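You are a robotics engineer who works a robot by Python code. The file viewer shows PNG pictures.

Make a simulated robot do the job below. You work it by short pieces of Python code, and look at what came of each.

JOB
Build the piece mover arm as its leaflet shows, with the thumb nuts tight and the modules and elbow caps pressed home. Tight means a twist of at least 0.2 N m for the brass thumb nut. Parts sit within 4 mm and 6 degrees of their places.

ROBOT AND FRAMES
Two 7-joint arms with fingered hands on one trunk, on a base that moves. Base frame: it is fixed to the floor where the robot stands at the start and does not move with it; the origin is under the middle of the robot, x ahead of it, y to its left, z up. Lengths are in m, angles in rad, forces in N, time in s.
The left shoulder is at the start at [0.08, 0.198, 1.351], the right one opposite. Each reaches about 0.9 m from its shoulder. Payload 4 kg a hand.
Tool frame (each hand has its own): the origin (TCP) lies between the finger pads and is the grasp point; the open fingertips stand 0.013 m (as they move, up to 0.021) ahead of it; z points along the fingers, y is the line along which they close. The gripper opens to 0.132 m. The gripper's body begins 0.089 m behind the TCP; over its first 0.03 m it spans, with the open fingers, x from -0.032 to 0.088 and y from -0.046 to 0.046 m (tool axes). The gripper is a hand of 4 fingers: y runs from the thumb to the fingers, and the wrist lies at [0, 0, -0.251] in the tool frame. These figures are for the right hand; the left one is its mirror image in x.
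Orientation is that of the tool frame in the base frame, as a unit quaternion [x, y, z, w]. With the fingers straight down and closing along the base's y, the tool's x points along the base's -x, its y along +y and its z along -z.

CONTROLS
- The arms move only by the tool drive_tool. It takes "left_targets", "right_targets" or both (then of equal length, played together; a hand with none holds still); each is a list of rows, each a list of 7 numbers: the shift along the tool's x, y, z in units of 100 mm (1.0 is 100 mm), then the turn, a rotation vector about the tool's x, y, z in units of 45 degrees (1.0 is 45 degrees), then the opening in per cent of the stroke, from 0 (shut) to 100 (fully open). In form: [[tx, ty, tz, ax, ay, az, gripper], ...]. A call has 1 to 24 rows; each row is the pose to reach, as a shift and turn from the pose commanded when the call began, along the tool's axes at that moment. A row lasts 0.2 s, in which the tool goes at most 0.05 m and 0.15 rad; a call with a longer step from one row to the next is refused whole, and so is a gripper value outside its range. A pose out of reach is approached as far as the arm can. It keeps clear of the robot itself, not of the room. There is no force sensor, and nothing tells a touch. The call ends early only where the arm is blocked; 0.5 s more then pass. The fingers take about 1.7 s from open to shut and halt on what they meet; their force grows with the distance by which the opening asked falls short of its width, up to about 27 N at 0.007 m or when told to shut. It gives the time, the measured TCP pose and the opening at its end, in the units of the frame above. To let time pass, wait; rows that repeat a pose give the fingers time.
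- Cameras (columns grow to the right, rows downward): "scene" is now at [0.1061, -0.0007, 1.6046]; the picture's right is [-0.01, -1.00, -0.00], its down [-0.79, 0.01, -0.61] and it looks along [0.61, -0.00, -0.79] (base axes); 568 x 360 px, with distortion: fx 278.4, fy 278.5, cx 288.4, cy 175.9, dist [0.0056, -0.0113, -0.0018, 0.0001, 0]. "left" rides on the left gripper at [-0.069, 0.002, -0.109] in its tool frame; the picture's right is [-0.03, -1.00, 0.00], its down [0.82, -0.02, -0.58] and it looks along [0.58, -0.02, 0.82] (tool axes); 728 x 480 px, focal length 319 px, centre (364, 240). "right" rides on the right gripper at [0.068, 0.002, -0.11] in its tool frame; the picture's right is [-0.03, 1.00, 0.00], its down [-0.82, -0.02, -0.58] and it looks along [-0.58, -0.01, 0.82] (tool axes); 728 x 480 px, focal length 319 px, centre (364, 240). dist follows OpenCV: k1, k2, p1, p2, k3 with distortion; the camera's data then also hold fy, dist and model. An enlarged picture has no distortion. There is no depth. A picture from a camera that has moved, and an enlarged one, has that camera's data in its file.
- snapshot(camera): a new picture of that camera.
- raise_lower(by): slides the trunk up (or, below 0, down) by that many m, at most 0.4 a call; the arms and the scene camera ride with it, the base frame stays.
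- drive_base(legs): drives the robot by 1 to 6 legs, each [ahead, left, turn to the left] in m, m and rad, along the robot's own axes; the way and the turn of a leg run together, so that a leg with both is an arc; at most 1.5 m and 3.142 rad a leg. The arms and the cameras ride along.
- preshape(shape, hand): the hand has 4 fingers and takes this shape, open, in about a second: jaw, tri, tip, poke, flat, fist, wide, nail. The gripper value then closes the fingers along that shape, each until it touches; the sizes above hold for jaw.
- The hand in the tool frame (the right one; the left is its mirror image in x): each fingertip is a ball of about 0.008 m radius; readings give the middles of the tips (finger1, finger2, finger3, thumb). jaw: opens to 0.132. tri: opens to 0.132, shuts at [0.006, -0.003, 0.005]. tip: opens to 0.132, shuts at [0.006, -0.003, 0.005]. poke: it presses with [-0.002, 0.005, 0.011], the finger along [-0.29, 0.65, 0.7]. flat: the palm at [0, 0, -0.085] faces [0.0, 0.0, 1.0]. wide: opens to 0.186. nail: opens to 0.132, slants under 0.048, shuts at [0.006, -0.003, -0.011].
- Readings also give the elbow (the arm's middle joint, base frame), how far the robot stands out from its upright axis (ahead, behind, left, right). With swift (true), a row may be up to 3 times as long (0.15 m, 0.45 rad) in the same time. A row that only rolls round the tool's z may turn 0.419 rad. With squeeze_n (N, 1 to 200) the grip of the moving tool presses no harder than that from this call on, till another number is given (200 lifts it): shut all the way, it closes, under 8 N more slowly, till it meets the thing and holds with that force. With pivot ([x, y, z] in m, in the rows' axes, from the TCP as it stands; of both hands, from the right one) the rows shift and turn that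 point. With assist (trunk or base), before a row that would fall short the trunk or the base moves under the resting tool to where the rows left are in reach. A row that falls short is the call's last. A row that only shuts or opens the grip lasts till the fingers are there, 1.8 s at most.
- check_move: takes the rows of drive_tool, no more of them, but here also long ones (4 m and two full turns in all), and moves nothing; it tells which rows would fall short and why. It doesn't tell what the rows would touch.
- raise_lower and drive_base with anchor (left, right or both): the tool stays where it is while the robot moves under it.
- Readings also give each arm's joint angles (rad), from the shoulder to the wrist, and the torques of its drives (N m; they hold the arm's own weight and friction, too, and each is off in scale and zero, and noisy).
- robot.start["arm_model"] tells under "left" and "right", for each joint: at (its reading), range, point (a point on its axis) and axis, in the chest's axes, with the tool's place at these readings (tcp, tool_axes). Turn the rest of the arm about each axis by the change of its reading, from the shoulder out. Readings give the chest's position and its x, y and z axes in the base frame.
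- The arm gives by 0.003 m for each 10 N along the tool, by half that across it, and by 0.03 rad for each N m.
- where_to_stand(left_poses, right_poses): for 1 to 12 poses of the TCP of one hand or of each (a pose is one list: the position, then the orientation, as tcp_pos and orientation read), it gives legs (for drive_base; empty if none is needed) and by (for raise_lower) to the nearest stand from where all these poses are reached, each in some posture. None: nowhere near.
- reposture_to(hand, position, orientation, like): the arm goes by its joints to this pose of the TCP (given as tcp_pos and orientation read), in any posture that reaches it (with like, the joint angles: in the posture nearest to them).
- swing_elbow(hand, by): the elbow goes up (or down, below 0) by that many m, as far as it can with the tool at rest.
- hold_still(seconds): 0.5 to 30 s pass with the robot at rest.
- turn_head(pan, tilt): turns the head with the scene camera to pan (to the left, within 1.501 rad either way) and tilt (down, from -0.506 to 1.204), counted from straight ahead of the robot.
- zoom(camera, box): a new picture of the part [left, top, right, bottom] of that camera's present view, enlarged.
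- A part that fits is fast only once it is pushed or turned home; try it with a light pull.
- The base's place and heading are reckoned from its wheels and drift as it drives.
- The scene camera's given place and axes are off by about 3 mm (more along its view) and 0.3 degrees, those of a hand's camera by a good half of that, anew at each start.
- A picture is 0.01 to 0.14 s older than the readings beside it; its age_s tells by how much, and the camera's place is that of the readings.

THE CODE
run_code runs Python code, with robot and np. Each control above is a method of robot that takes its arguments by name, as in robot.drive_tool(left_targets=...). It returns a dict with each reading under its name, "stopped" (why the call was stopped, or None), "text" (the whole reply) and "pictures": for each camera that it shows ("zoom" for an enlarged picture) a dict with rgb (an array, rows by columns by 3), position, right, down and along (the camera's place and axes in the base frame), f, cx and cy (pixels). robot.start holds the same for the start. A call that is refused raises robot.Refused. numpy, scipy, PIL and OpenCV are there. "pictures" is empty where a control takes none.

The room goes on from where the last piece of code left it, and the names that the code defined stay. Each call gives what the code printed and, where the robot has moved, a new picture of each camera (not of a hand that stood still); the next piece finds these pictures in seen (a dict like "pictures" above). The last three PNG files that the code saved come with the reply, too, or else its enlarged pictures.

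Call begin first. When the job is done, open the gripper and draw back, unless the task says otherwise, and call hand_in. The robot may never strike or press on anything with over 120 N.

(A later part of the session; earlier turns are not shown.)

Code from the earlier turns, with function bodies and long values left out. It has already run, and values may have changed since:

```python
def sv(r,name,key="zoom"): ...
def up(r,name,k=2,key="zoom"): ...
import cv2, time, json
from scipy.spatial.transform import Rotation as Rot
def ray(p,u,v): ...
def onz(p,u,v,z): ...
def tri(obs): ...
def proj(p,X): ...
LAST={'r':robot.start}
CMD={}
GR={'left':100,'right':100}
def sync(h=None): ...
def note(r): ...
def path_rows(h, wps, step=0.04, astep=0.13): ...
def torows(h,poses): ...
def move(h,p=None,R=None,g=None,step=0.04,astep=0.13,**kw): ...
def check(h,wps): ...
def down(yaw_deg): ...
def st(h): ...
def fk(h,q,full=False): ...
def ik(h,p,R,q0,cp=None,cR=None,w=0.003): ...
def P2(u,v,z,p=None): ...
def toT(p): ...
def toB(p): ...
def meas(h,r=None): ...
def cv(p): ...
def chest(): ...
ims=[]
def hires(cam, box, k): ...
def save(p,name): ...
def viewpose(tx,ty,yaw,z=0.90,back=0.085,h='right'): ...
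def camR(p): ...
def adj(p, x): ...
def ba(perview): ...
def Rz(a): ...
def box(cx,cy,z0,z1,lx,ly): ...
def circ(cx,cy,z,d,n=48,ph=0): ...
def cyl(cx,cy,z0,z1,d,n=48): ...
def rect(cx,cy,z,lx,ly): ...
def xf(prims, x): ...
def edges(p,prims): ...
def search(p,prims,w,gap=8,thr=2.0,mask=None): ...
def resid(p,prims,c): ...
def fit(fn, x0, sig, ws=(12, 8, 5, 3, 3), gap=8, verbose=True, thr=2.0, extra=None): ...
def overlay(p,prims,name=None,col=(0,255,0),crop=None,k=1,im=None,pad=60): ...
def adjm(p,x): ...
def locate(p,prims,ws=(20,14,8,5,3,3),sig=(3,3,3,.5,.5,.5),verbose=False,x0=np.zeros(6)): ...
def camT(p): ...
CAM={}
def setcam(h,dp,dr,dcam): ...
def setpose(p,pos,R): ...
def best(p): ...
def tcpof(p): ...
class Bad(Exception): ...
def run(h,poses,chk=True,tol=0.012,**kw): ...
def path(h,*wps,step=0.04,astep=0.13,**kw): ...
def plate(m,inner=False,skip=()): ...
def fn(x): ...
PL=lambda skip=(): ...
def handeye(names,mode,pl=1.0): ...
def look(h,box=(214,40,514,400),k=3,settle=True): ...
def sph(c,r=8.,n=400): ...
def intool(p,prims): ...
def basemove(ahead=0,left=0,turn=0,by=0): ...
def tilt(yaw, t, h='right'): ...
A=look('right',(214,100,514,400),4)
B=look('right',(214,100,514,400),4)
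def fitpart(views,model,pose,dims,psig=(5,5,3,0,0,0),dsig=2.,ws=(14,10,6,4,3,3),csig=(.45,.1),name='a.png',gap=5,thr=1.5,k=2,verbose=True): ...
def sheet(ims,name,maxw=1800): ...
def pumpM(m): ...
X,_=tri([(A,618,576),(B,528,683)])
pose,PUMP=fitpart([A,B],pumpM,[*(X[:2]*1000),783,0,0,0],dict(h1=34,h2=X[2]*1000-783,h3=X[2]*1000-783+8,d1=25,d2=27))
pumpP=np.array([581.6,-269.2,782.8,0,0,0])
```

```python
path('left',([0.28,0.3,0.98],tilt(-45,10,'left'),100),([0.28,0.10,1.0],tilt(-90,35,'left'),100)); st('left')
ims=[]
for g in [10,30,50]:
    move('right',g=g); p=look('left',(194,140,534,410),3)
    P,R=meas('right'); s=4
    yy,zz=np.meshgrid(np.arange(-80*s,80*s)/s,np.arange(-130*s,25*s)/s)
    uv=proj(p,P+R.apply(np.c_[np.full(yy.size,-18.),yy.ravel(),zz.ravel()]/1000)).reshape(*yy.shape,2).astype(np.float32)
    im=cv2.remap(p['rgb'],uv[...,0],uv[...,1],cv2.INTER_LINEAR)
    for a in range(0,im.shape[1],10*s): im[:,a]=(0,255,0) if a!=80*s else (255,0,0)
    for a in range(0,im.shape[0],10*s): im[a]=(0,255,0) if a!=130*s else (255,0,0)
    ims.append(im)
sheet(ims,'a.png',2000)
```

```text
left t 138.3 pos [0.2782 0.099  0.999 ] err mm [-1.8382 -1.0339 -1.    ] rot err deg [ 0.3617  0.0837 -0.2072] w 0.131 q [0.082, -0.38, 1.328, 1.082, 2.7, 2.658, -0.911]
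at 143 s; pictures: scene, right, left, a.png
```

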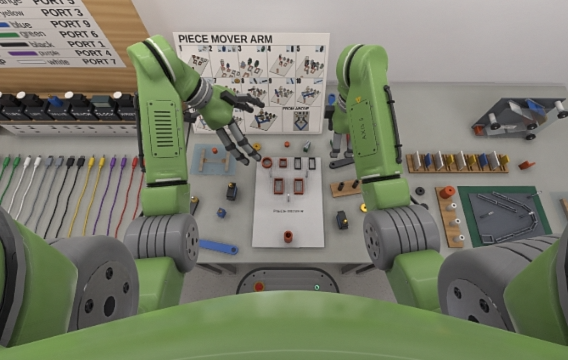

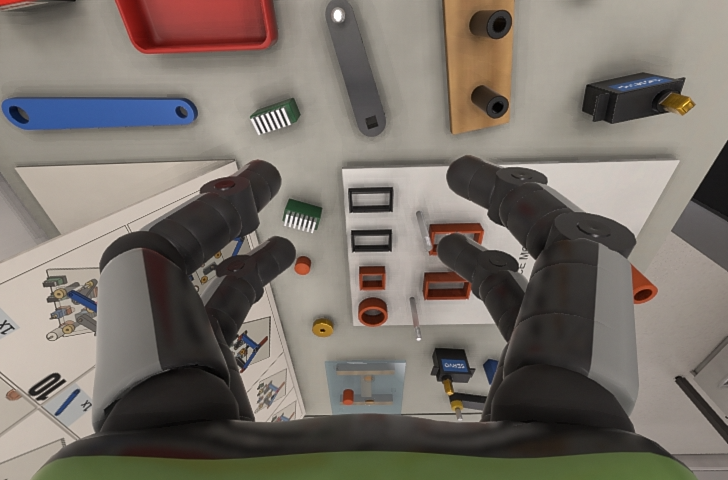

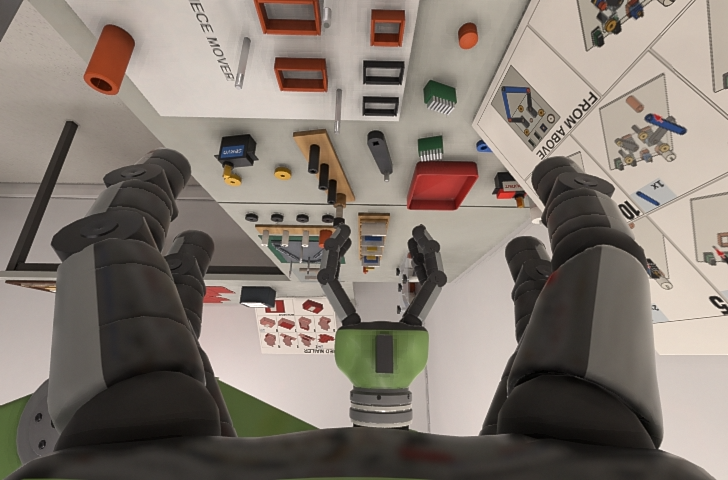

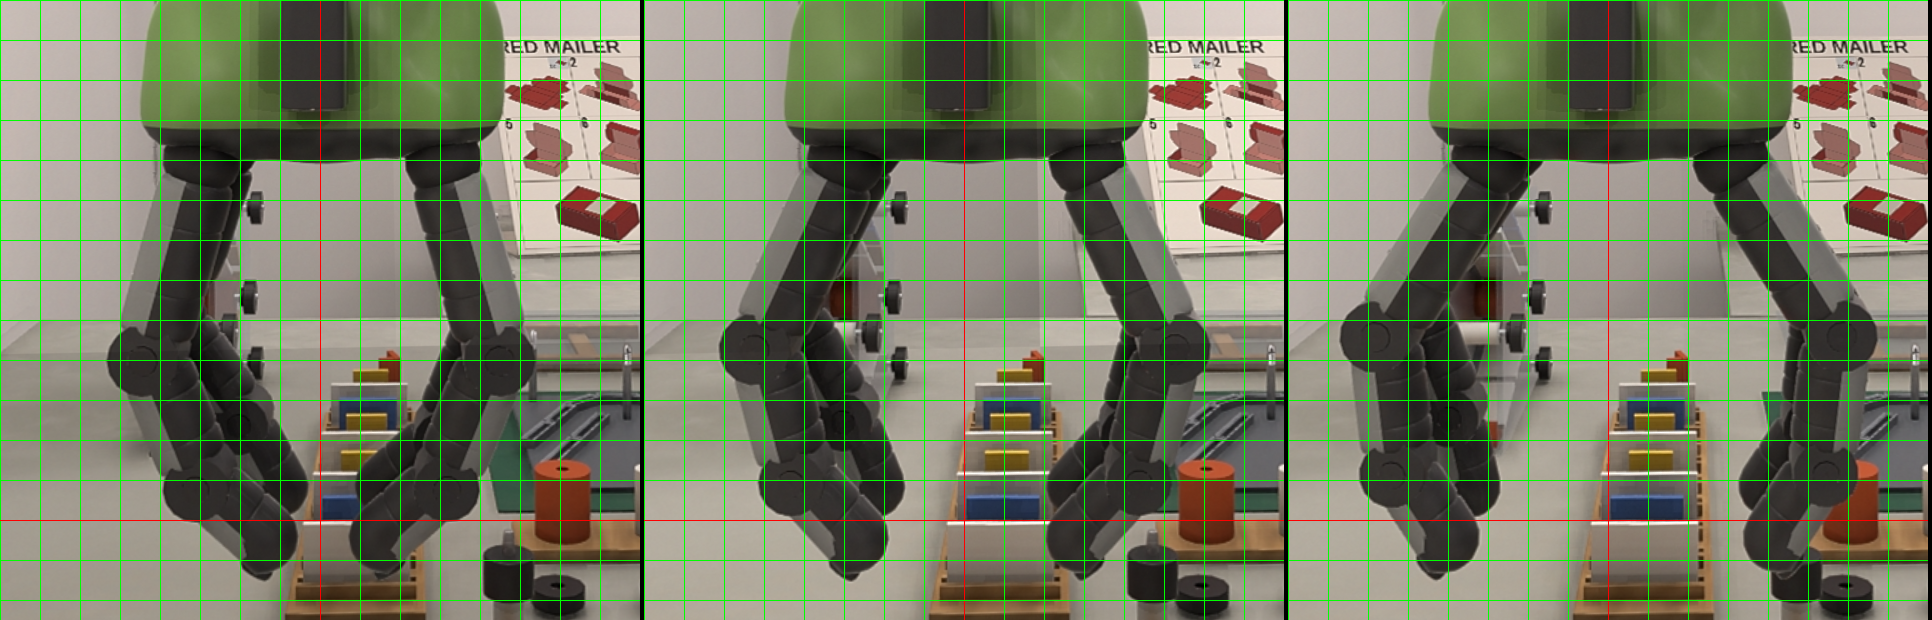

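```python
path('left',([0.28,0.3,0.99],tilt(-45,10,'left'),30),([0.27,0.40,0.99],tilt(0,0,'left'),30))
def pairx(h,pair): return {'near':1,'far':-1,'all':0}[pair]*(0.018 if h=='right' else -0.018)
def gpose(h,pt,R,pair): return np.array(pt,float)-R.apply([pairx(h,pair),0,0.005])
def pct(w): return float(np.clip(w/1.32,0,100))
Rg=tilt(15,20); pt=np.array([pumpP[0],pumpP[1],783+41])/1000
path('right',([0.40,-0.27,0.95],Rg,pct(44)),(gpose('right',pt+[-0.03,0,0.07],Rg,'far'),Rg,None)); 
move('right',gpose('right',pt+[0,0,0.04],Rg,'far'),step=0.015); st('right')
A=look('right',(244,130,484,370),4)
pose,_=fitpart([A],pumpM,pumpP,PUMP,psig=(5,5,0.5,0,0,0),dsig=0,csig=(0,0),ws=(20,14,8,5,3))
```

```text
Traceback (most recent call last):
  File "code34", line 8, in <module>
    move('right',gpose('right',pt+[0,0,0.04],Rg,'far'),step=0.015); st('right')
    ~~~~^^^^^^^^^^^^^^^^^^^^^^^^^^^^^^^^^^^^^^^^^^^^^^^^^^^^^^^^^^
  File "code5", line 39, in move
    return run(h,path_rows(h,[(p,R,g)],step,astep),**kw)
  File "code26", line 9, in run
    if not c.startswith('every'): raise Bad(c[:400])
                                  ^^^^^^^^^^^^^^^^^^
Bad: right hand would fall short: row 3 (row 3: joint 5 at its end (1 is at the shoulder); short by 0.013 m and 0.0 rad; another posture of the arm reaches the last pose; with assist the robot looks for a place from which the rows are in reach)
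right fingertips at the last pose, as now bent (base frame): [[1.012, -0.318, 0.851], [1.046, -0.315, 0.864], [1.05, -0.374, 0.864], [1.017, -0.378, 0.851]]
at 150 s; pictures: scene, right, left
```

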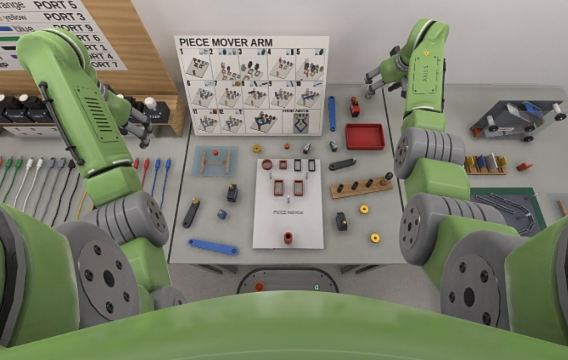

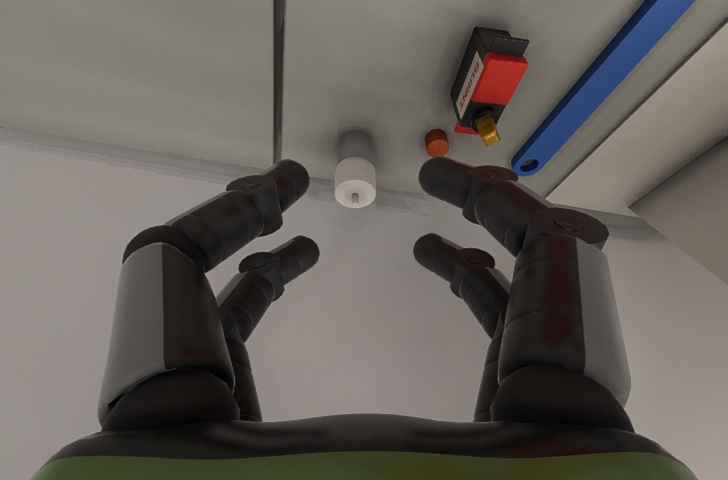

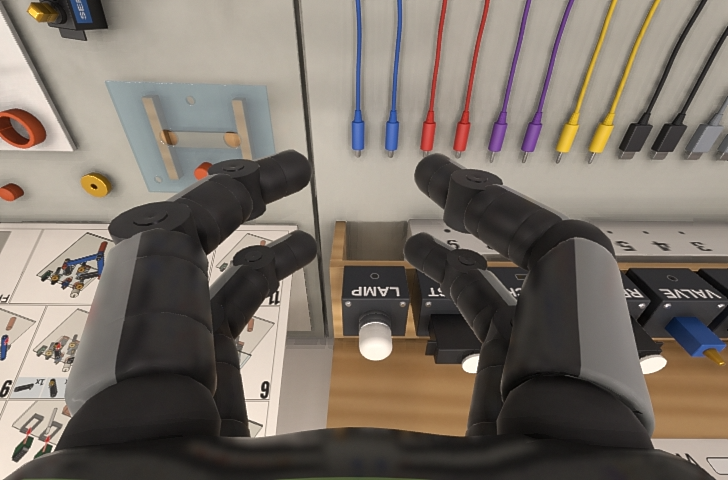

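```python
def trunk(by,anchor='both'):
    r=note(robot.raise_lower(by=by,anchor=anchor)); r=note(robot.hold_still(seconds=0.5)); sync(); print('chest z',r['chest position'][2],[l for l in r['text'].split('\n') if 'short' in l])
move('left',[0.27,0.40,0.93])
trunk(-0.08); st('left'); st('right')
move('right',gpose('right',pt+[0,0,0.04],Rg,'far'),Rg,step=0.015); st('right')
A=look('right',(244,130,484,370),4)
pose,_=fitpart([A],pumpM,pumpP,PUMP,psig=(5,5,0.5,0,0,0),dsig=0,csig=(0,0),ws=(20,14,8,5,3))
```

```text
chest z 1.3051 []
left t 154.4 pos [0.2705 0.3975 0.9301] err mm [0. 0. 0.] rot err deg [0. 0. 0.] w 0.0395 q [0.466, -0.239, 1.309, 0.92, 2.063, 2.621, 0.014]
right t 154.4 pos [ 0.5344 -0.2764  0.8922] err mm [0. 0. 0.] rot err deg [0. 0. 0.] w 0.0435 q [0.208, 0.611, 0.356, 0.819, 2.747, 1.77, 0.572]
right t 156.1 pos [ 0.5625 -0.2726  0.863 ] err mm [-1.1165  1.4169  0.4579] rot err deg [ 0.0454 -0.0469  0.1287] w 0.0435 q [0.192, 0.819, 0.166, 0.623, 2.847, 1.536, 0.656]
fit: n 413 inl 33 med 1.18
pose [ 582.42 -269.46  782.8     0.      0.      0.  ] sd [0.48 0.14 0.48 0.   0.   0.  ]
at 157 s; pictures: scene, right, left, a.png
```

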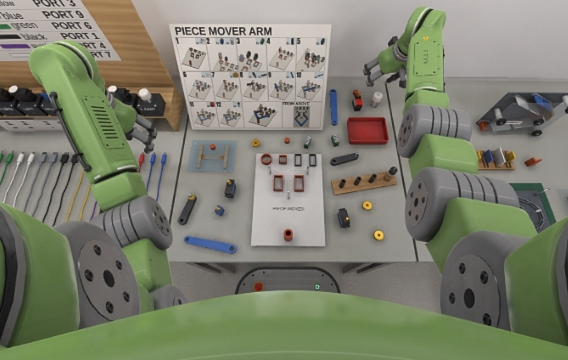

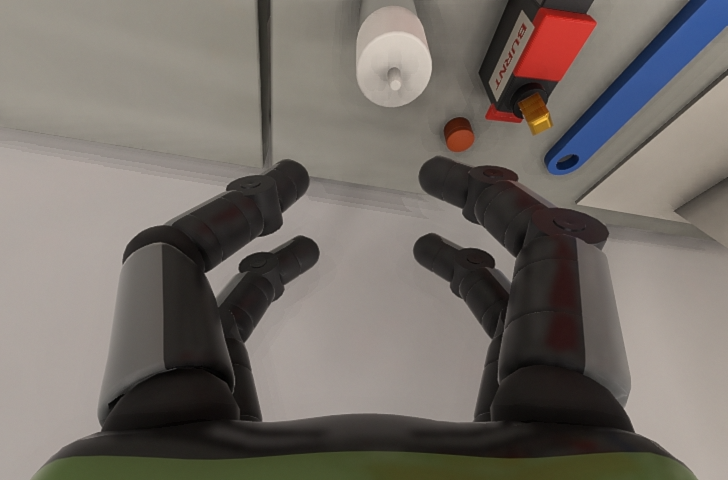

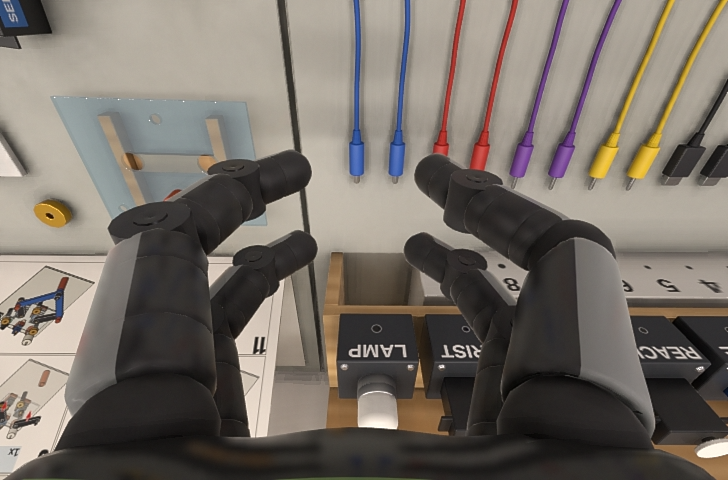

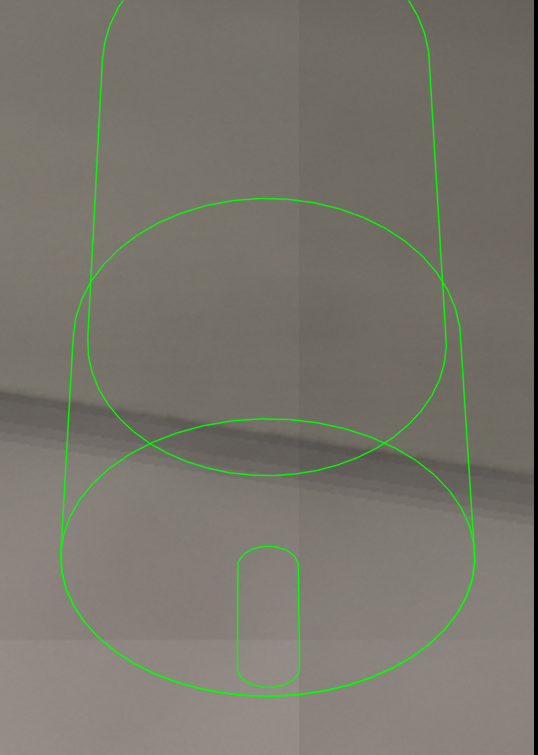

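```python
print(onz(cv(seen['right']),394,70,0.833),onz(cv(seen['right']),459,139,0.793),onz(cv(seen['right']),541,125,0.838))
print('before: shaft',tri([(B,877,687)]+[(cv(seen['right']),541,125)]))
path('right',([0.555,-0.272,0.90],None,None),([0.45,-0.275,0.92],tilt(10,5),70)); st('right')
A=look('right',(214,60,514,360),4); save(A,'a.png')
```

```text
[ 0.5177 -0.271   0.833 ] [ 0.5654 -0.214   0.793 ] [ 0.5222 -0.2109  0.838 ]
before: shaft (array([ 0.5227, -0.2082,  0.8351]), [1.1, 1.1])
right t 157.9 pos [ 0.4491 -0.2732  0.922 ] err mm [-0.8739  1.8382  2.    ] rot err deg [-0.224  -0.4345 -0.3452] w 0.0899 q [0.178, 0.421, 0.646, 0.855, 2.321, 2.313, 0.394]
at 158 s; pictures: scene, right, a.png
```

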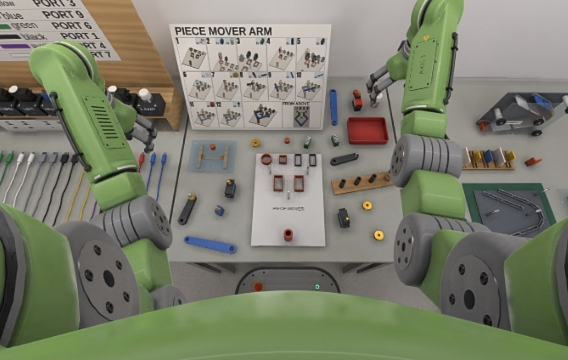

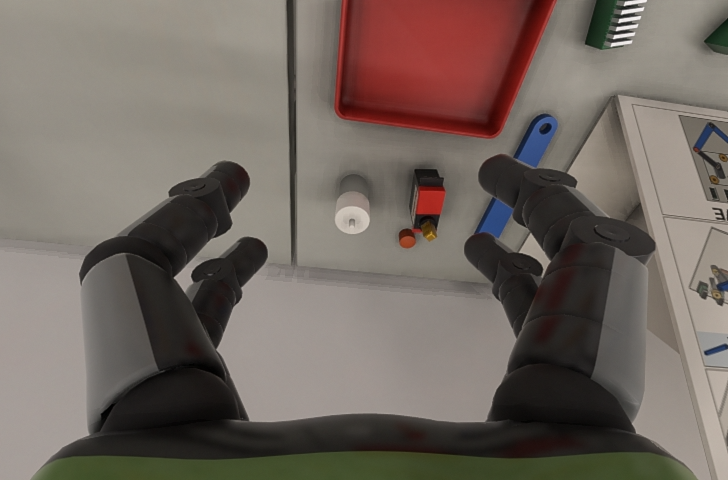

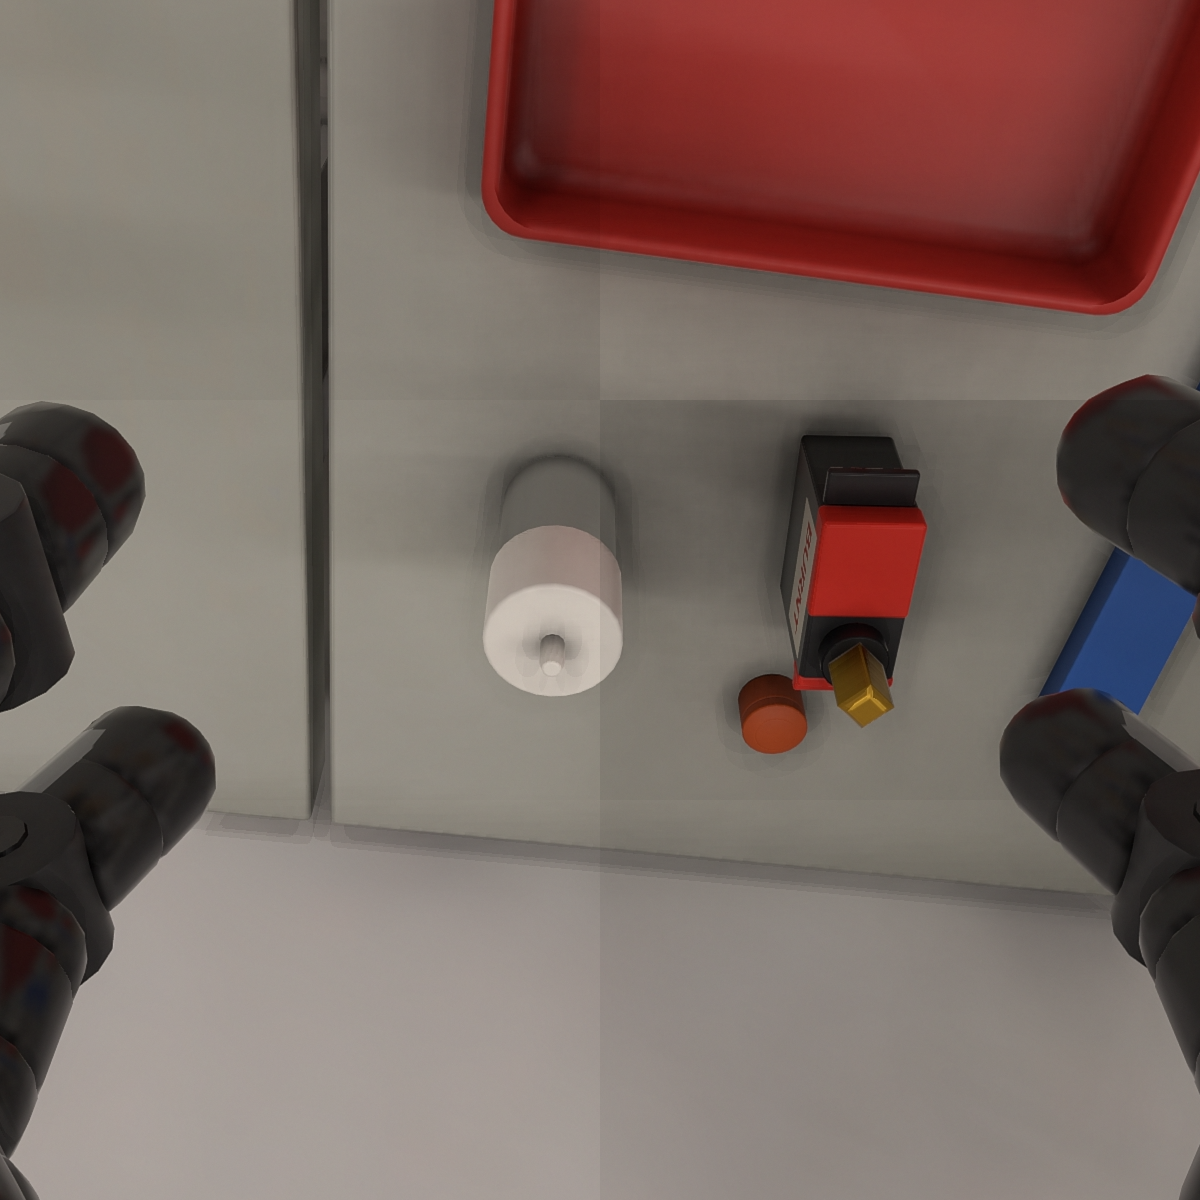

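```python
X=onz(A,553,640,0.833)
pumpP,_=fitpart([A],pumpM,[X[0]*1000,X[1]*1000,782.8,0,0,0],PUMP,psig=(5,5,0.3,0,0,0),dsig=0,csig=(0,0),ws=(20,14,8,5,3))
Sp=hires('scene',[350,0,500,120],4); P,R=meas('right'); W=P+R.apply([0,0,-0.251])
overlay(Sp,[('hull',sph(W*1000,r)/1000) for r in (50,70,90)],'b.png')
basemove(0.035)
Rg=tilt(10,0); pt=np.array([pumpP[0],pumpP[1],783+42])/1000
print(check('right',[(gpose('right',pt+[0,0,0.05],Rg,'all'),Rg,None),(gpose('right',pt,Rg,'all'),Rg,None)]))
```

```text
fit: n 305 inl 170 med 0.82
pose [ 514.82 -274.07  782.71    0.      0.      0.  ] sd [0.21 0.06 0.27 0.   0.   0.  ] 
base in T [-0.1517  0.0118  0.    ] 0.6159428056975109 chest z 1.3049
every row is in reach
right fingertips at the last pose, as now bent (base frame): [[0.963, -0.284, 0.826], [0.999, -0.284, 0.825], [0.998, -0.392, 0.825], [0.962, -0.392, 0.825]]
at 160 s; pictures: scene, right, left, a.png, b.png
```

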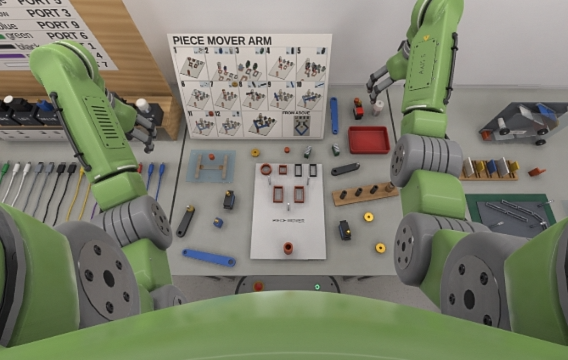

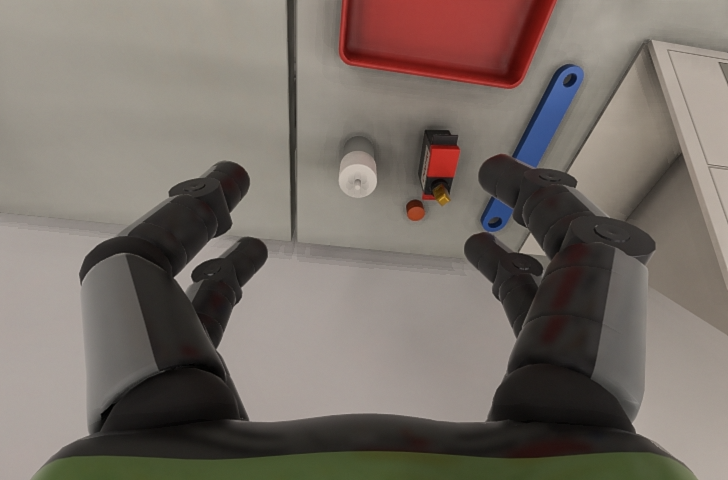

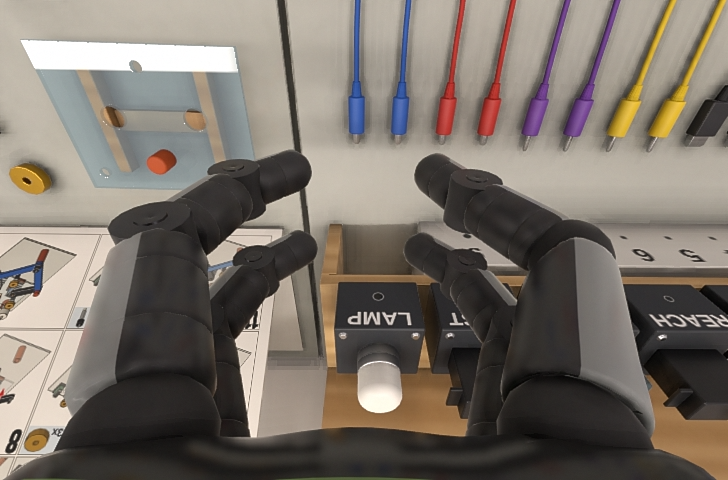

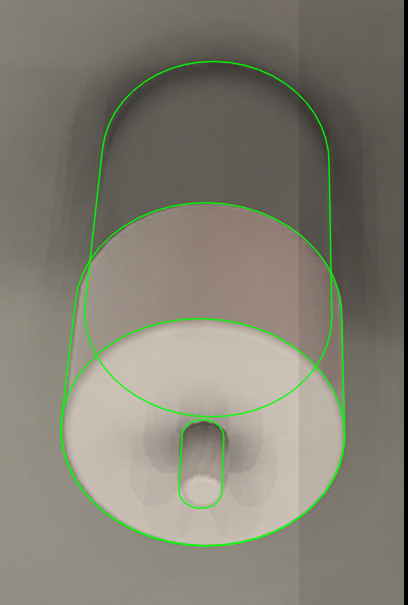

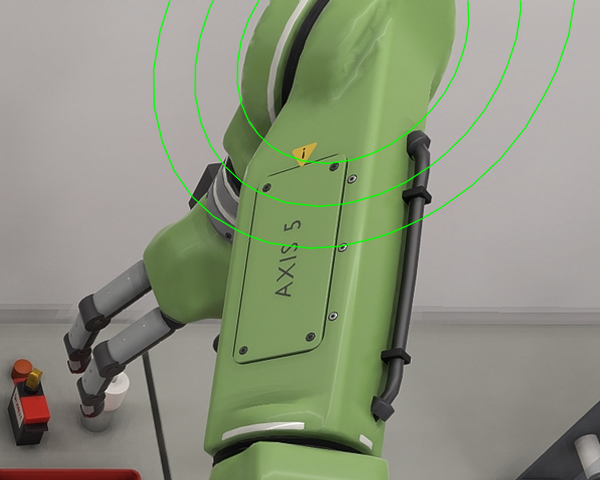

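```python
def boxof(p_like_h,prims,pad=25):
    # picture box that holds these prims, seen from where the hand is now
    h=p_like_h; P,R=CMD[h]; pc,Rc=CAM[h]
    q=setpose(dict(f=318.8,cx=363.5,cy=239.5),P+R.apply(pc),R*Rc)
    uv=proj(q,np.vstack([v for _,v in prims])); a=uv.min(0)-pad; b=uv.max(0)+pad
    return [int(max(0,a[0])),int(max(0,a[1])),int(min(728,b[0])),int(min(420,b[1]))]
def servo(h,p,tp,tR=None,**kw):
    # move so that the TCP, as estimated in picture p, goes to tp (and tR)
    P,R=tcpof(p); d=np.array(tp)-P; dR=Rot.identity() if tR is None else tR*R.inv()
    return move(h,CMD[h][0]+d,dR*CMD[h][1],**kw)
def seepart(h,model,pose,dims,psig=(5,5,0.3,0,0,0),k=4,ws=(24,16,10,6,4,3),name='a.png',pad=25,**kw):
    p=look(h,boxof(h,xf(model(dims),pose),pad),k)
    ps,_=fitpart([p],model,pose,dims,psig=psig,dsig=0,csig=(0,0),ws=ws,name=name,k=1,**kw); return p,ps
Rg=tilt(5,0); pt=np.array([pumpP[0],pumpP[1],783+41])/1000
move('right',gpose('right',pt+[0,0,0.045],Rg,'all'),Rg,pct(24),step=0.02)
p,pumpP=seepart('right',pumpM,pumpP,PUMP)
```

```text
fit: n 423 inl 181 med 0.74
pose [ 515.84 -272.13  782.65    0.      0.      0.  ] sd [0.12 0.04 0.23 0.   0.   0.  ]
at 162 s; pictures: scene, right, a.png
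```

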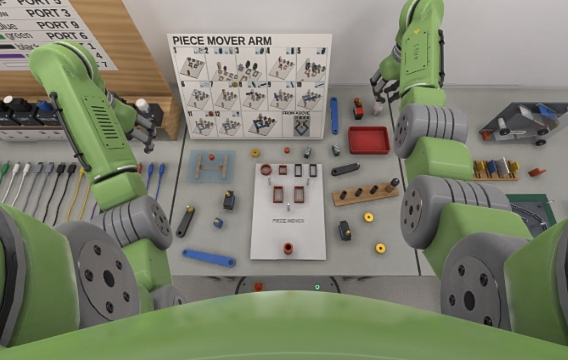

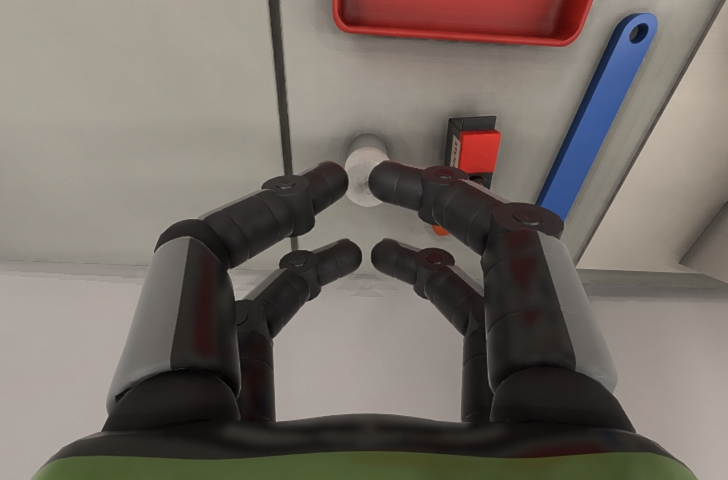

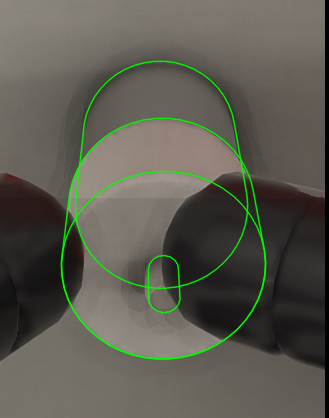

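```python
r=LAST['r']; print(r['time'],r['right_grip_width'],r['right_fingertips'],GR)
for i in range(3):
    r=note(robot.hold_still(seconds=0.5)); print(r['time'],r['right_grip_width'],r['right_fingertips'])
```

```text
162.3 0.0209 [[0.0174, 0.014, 0.0019], [-0.0181, 0.0136, 0.0022], [-0.0183, -0.0134, 0.0031], [0.018, -0.0159, 0.004]] {'left': 30, 'right': 18.18181818181818}
162.8 0.0242 [[0.0176, 0.0194, 0.0053], [-0.0173, 0.0192, 0.0054], [-0.0187, -0.019, 0.0049], [0.0179, -0.0206, 0.0055]]
163.3 0.0242 [[0.0176, 0.0194, 0.0053], [-0.0173, 0.0192, 0.0054], [-0.0187, -0.019, 0.0049], [0.0179, -0.0206, 0.0055]]
163.8 0.0242 [[0.0176, 0.0194, 0.0053], [-0.0173, 0.0192, 0.0054], [-0.0187, -0.019, 0.0049], [0.0179, -0.0206, 0.0055]]
at 164 s; pictures: scene, right
```

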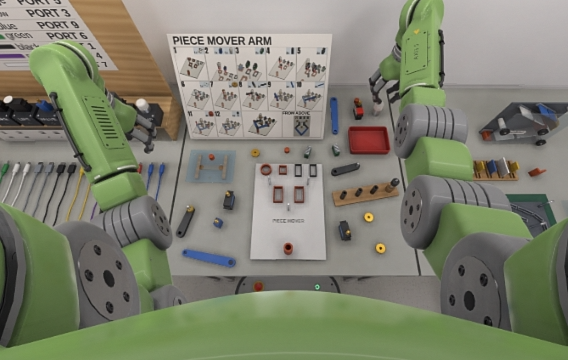

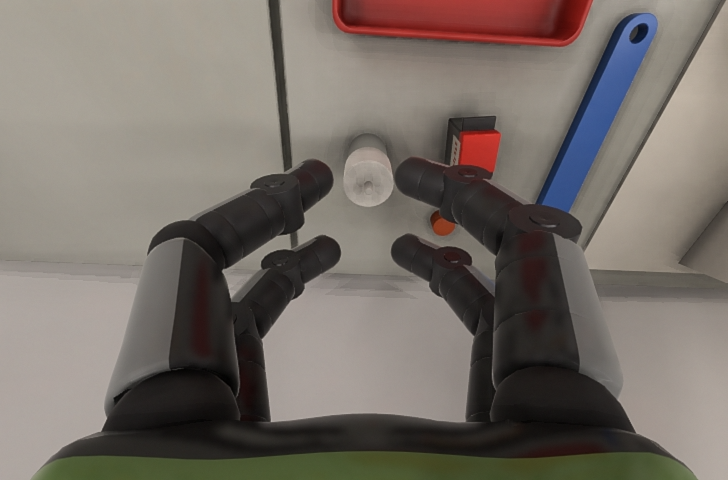

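```python
def grip(h,w,**kw):
    r=move(h,g=pct(w),**kw); r=note(robot.hold_still(seconds=1.0)); return r[h+'_grip_width']
p,pumpP=seepart('right',pumpM,pumpP,PUMP)
pt=np.array([pumpP[0],pumpP[1],pumpP[2]+41])/1000
servo('right',p,gpose('right',pt+[0,0,0.03],Rg,'all'),Rg,step=0.015)
move('right',CMD['right'][0]-[0,0,0.03],step=0.008)
p,pumpP=seepart('right',pumpM,pumpP,PUMP,name='b.png')
pt=np.array([pumpP[0],pumpP[1],pumpP[2]+41])/1000
print((gpose('right',pt,Rg,'all')-tcpof(p)[0])*1000); st('right')
```

```text
fit: n 423 inl 276 med 0.54
pose [ 516.2  -272.25  782.11    0.      0.      0.  ] sd [0.1  0.03 0.19 0.   0.   0.  ] 
fit: n 541 inl 351 med 0.59
pose [ 515.9  -272.49  781.57    0.      0.      0.  ] sd [0.07 0.02 0.11 0.   0.   0.  ] 
[-0.43   -0.3344 -0.3906]
right t 167.0 pos [ 0.5165 -0.2722  0.8286] err mm [ 0.3784 -0.8941  0.6902] rot err deg [ 0.2174  0.0947 -0.1567] w 0.0242 q [0.157, 0.812, 0.162, 0.576, 2.546, 1.873, 0.745]
at 167 s; pictures: scene, right, a.png, b.png
```

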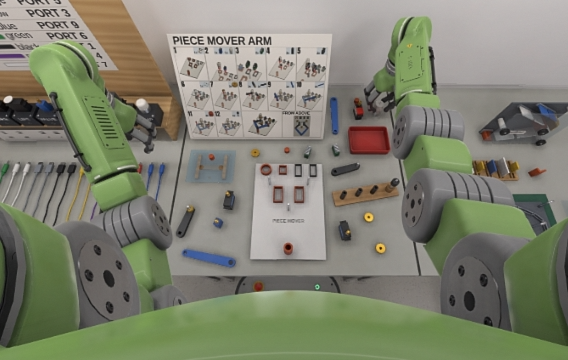

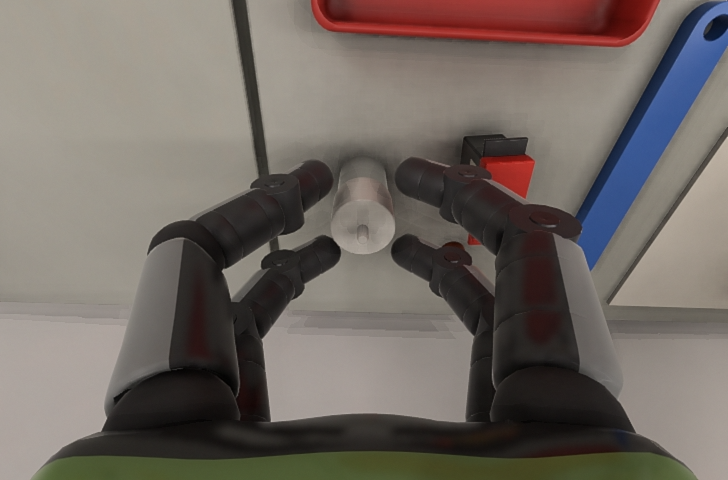

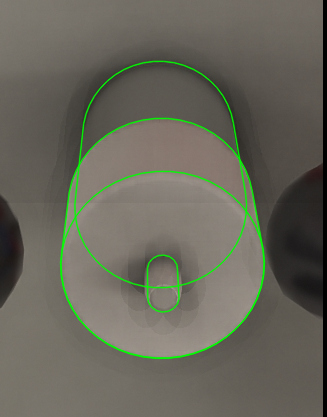

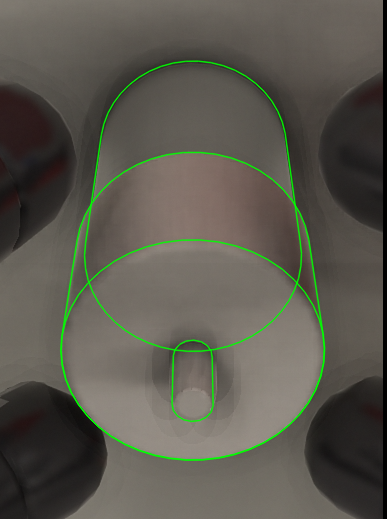

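```python
print(grip('right',0,squeeze_n=7),LAST['r']['right_fingertips'])
print(grip('right',0,squeeze_n=15),LAST['r']['right_fingertips'])
p,pumpP=seepart('right',pumpM,pumpP,PUMP,psig=(3,3,0.3,2,2,0))
def p2R(x): return Rot.from_rotvec(np.radians([x[3],x[4],0]))*Rot.from_euler('z',x[5],degrees=True)
def R2p(pos,R):
    z=R.apply([0,0,1]); ax=np.cross([0,0,1],z); s=np.linalg.norm(ax); rv=ax/s*np.arctan2(s,z[2]) if s>1e-9 else np.zeros(3)
    yaw=(Rot.from_rotvec(rv).inv()*R).as_rotvec()[2]
    return np.r_[np.array(pos)*1000,np.degrees(rv[:2]),np.degrees(yaw)]
HELD={}
def sethold(h,p,x):
    P,R=tcpof(p); HELD[h]=(R.inv().apply(x[:3]/1000-P),R.inv()*p2R(x)); print('in hand mm',HELD[h][0]*1000,'axis',HELD[h][1].apply([0,0,1]))
def heldpose(h,PR): P,R=PR; return R2p(P+R.apply(HELD[h][0]),R*HELD[h][1])
sethold('right',p,pumpP)
move('right',CMD['right'][0]+[0,0,0.03],step=0.008); move('right',CMD['right'][0]+[-0.02,0,0.05],step=0.02)
p,x=seepart('right',pumpM,heldpose('right',CMD['right']),PUMP,psig=(2,2,1,2,2,0),name='b.png'); sethold('right',p,x)
```

```text
0.0 [[0.0178, 0.0066, 0.0054], [-0.0178, 0.0061, 0.0044], [-0.0181, -0.0062, 0.0043], [0.0195, -0.0048, 0.0054]]
0.0 [[0.018, 0.006, 0.0045], [-0.0178, 0.0061, 0.0044], [-0.0175, -0.0037, 0.0041], [0.0196, -0.0037, 0.0049]]
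fit: n 540 inl 287 med 0.51
pose [ 516.53 -271.33  781.57   -0.94   -0.77    0.  ] sd [0.1  0.1  0.14 0.13 0.12 0.  ] 
in hand mm [-0.3602  0.7436 46.2157] axis [ 0.0081  0.0185 -0.9998]
fit: n 540 inl 269 med 0.49
pose [ 497.27 -271.36  861.39   -0.61   -0.89    0.04] sd [0.1  0.11 0.15 0.14 0.11 0.  ] 
in hand mm [-0.4894  0.9599 46.2626] axis [ 0.0109  0.0128 -0.9999]
at 174 s; pictures: scene, right, a.png, b.png
```

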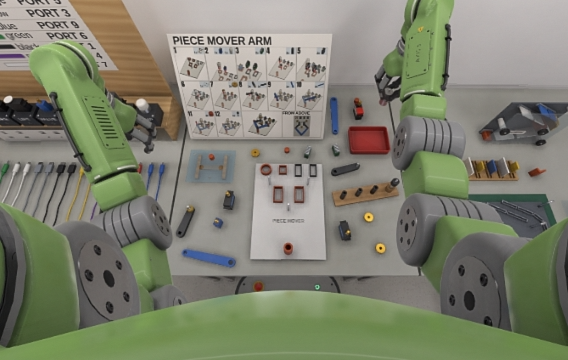

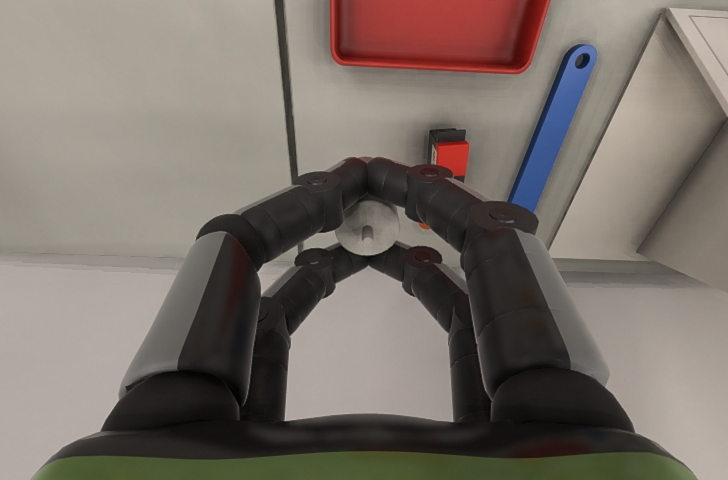

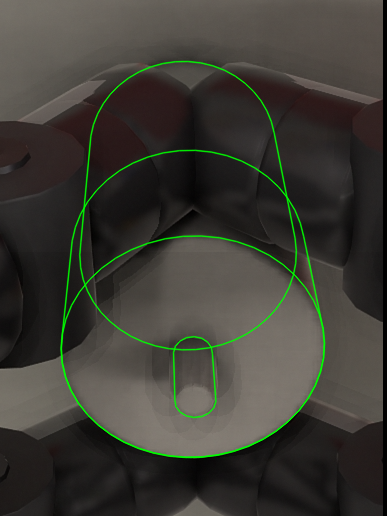

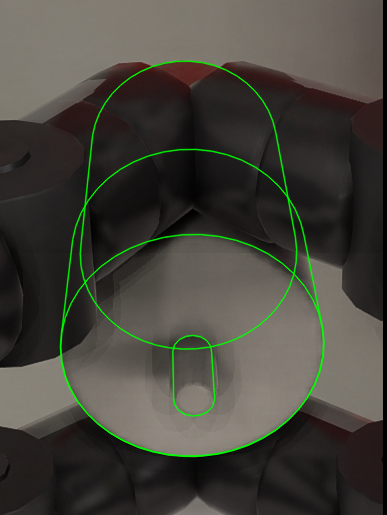

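```python
move('right',[0.42,-0.25,0.94],tilt(0,0),step=0.03)
basemove(-0.11)
path('left',([0.20,0.30,0.93],tilt(-45,10,'left'),100),([0.255,0.215,0.88],tilt(-70,25,'left'),100)); st('left')
path('right',([0.27,-0.05,0.93],tilt(10,0),None),step=0.03); st('right')
pl=look('left',(214,40,514,400),3); pr=look('right',(64,0,664,400),2,settle=False)
for p in (pl,pr): search(p,PL(),3)
ql,xx,sd=locate(pl,PL(),ws=(30,20,14,8,5,3,3),sig=(8,8,8,1,1,1),verbose=True); print(xx,sd,(tcpof(ql)[0]-tcpof(pl)[0])*1000,np.degrees((tcpof(ql)[1]*tcpof(pl)[1].inv()).as_rotvec()))
qr,xx,sd=locate(pr,PL(),ws=(30,20,14,8,5,3,3),sig=(8,8,8,1,1,1),verbose=True); print(xx,sd,(tcpof(qr)[0]-tcpof(pr)[0])*1000,np.degrees((tcpof(qr)[1]*tcpof(pr)[1].inv()).as_rotvec()))
overlay(ql,PL(),'a.png'); overlay(qr,PL(),'b.png')
```

```text
base in T [-0.2592  0.0081  0.    ] 0.8451259237498405 chest z 1.3049
left t 180.5 pos [0.2544 0.2138 0.8784] err mm [-0.5636 -1.243  -1.6   ] rot err deg [0.2412 0.3986 0.018 ] w 0.132 q [0.253, -0.232, 1.073, 1.018, 2.768, 2.262, -0.618]
right t 182.6 pos [ 0.27   -0.0493  0.9317] err mm [-0.0461  0.6636  1.7   ] rot err deg [ 0.     -0.     -0.2167] w 0.0 q [-0.291, 0.058, 0.979, 0.955, 2.047, 2.639, 0.609]
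fit: n 493 inl 387 med 0.21
[ 0.6924  0.9034  1.3008  0.1625 -0.336   0.1269] [0.419  0.4116 0.4349 0.0752 0.0753 0.0623] [ 0.4507 -1.2965 -0.1638] [ 0.1291  0.1099 -0.3559]
fit: n 472 inl 370 med 0.09
[-2.2747 -0.657  -0.8341  0.2201  0.0983  0.2808] [0.5057 0.707  0.3637 0.1573 0.1048 0.0751] [-1.1544 -2.1973  0.0163] [ 0.209   0.2528 -0.1714]
at 183 s; pictures: scene, right, left, a.png, b.png
```

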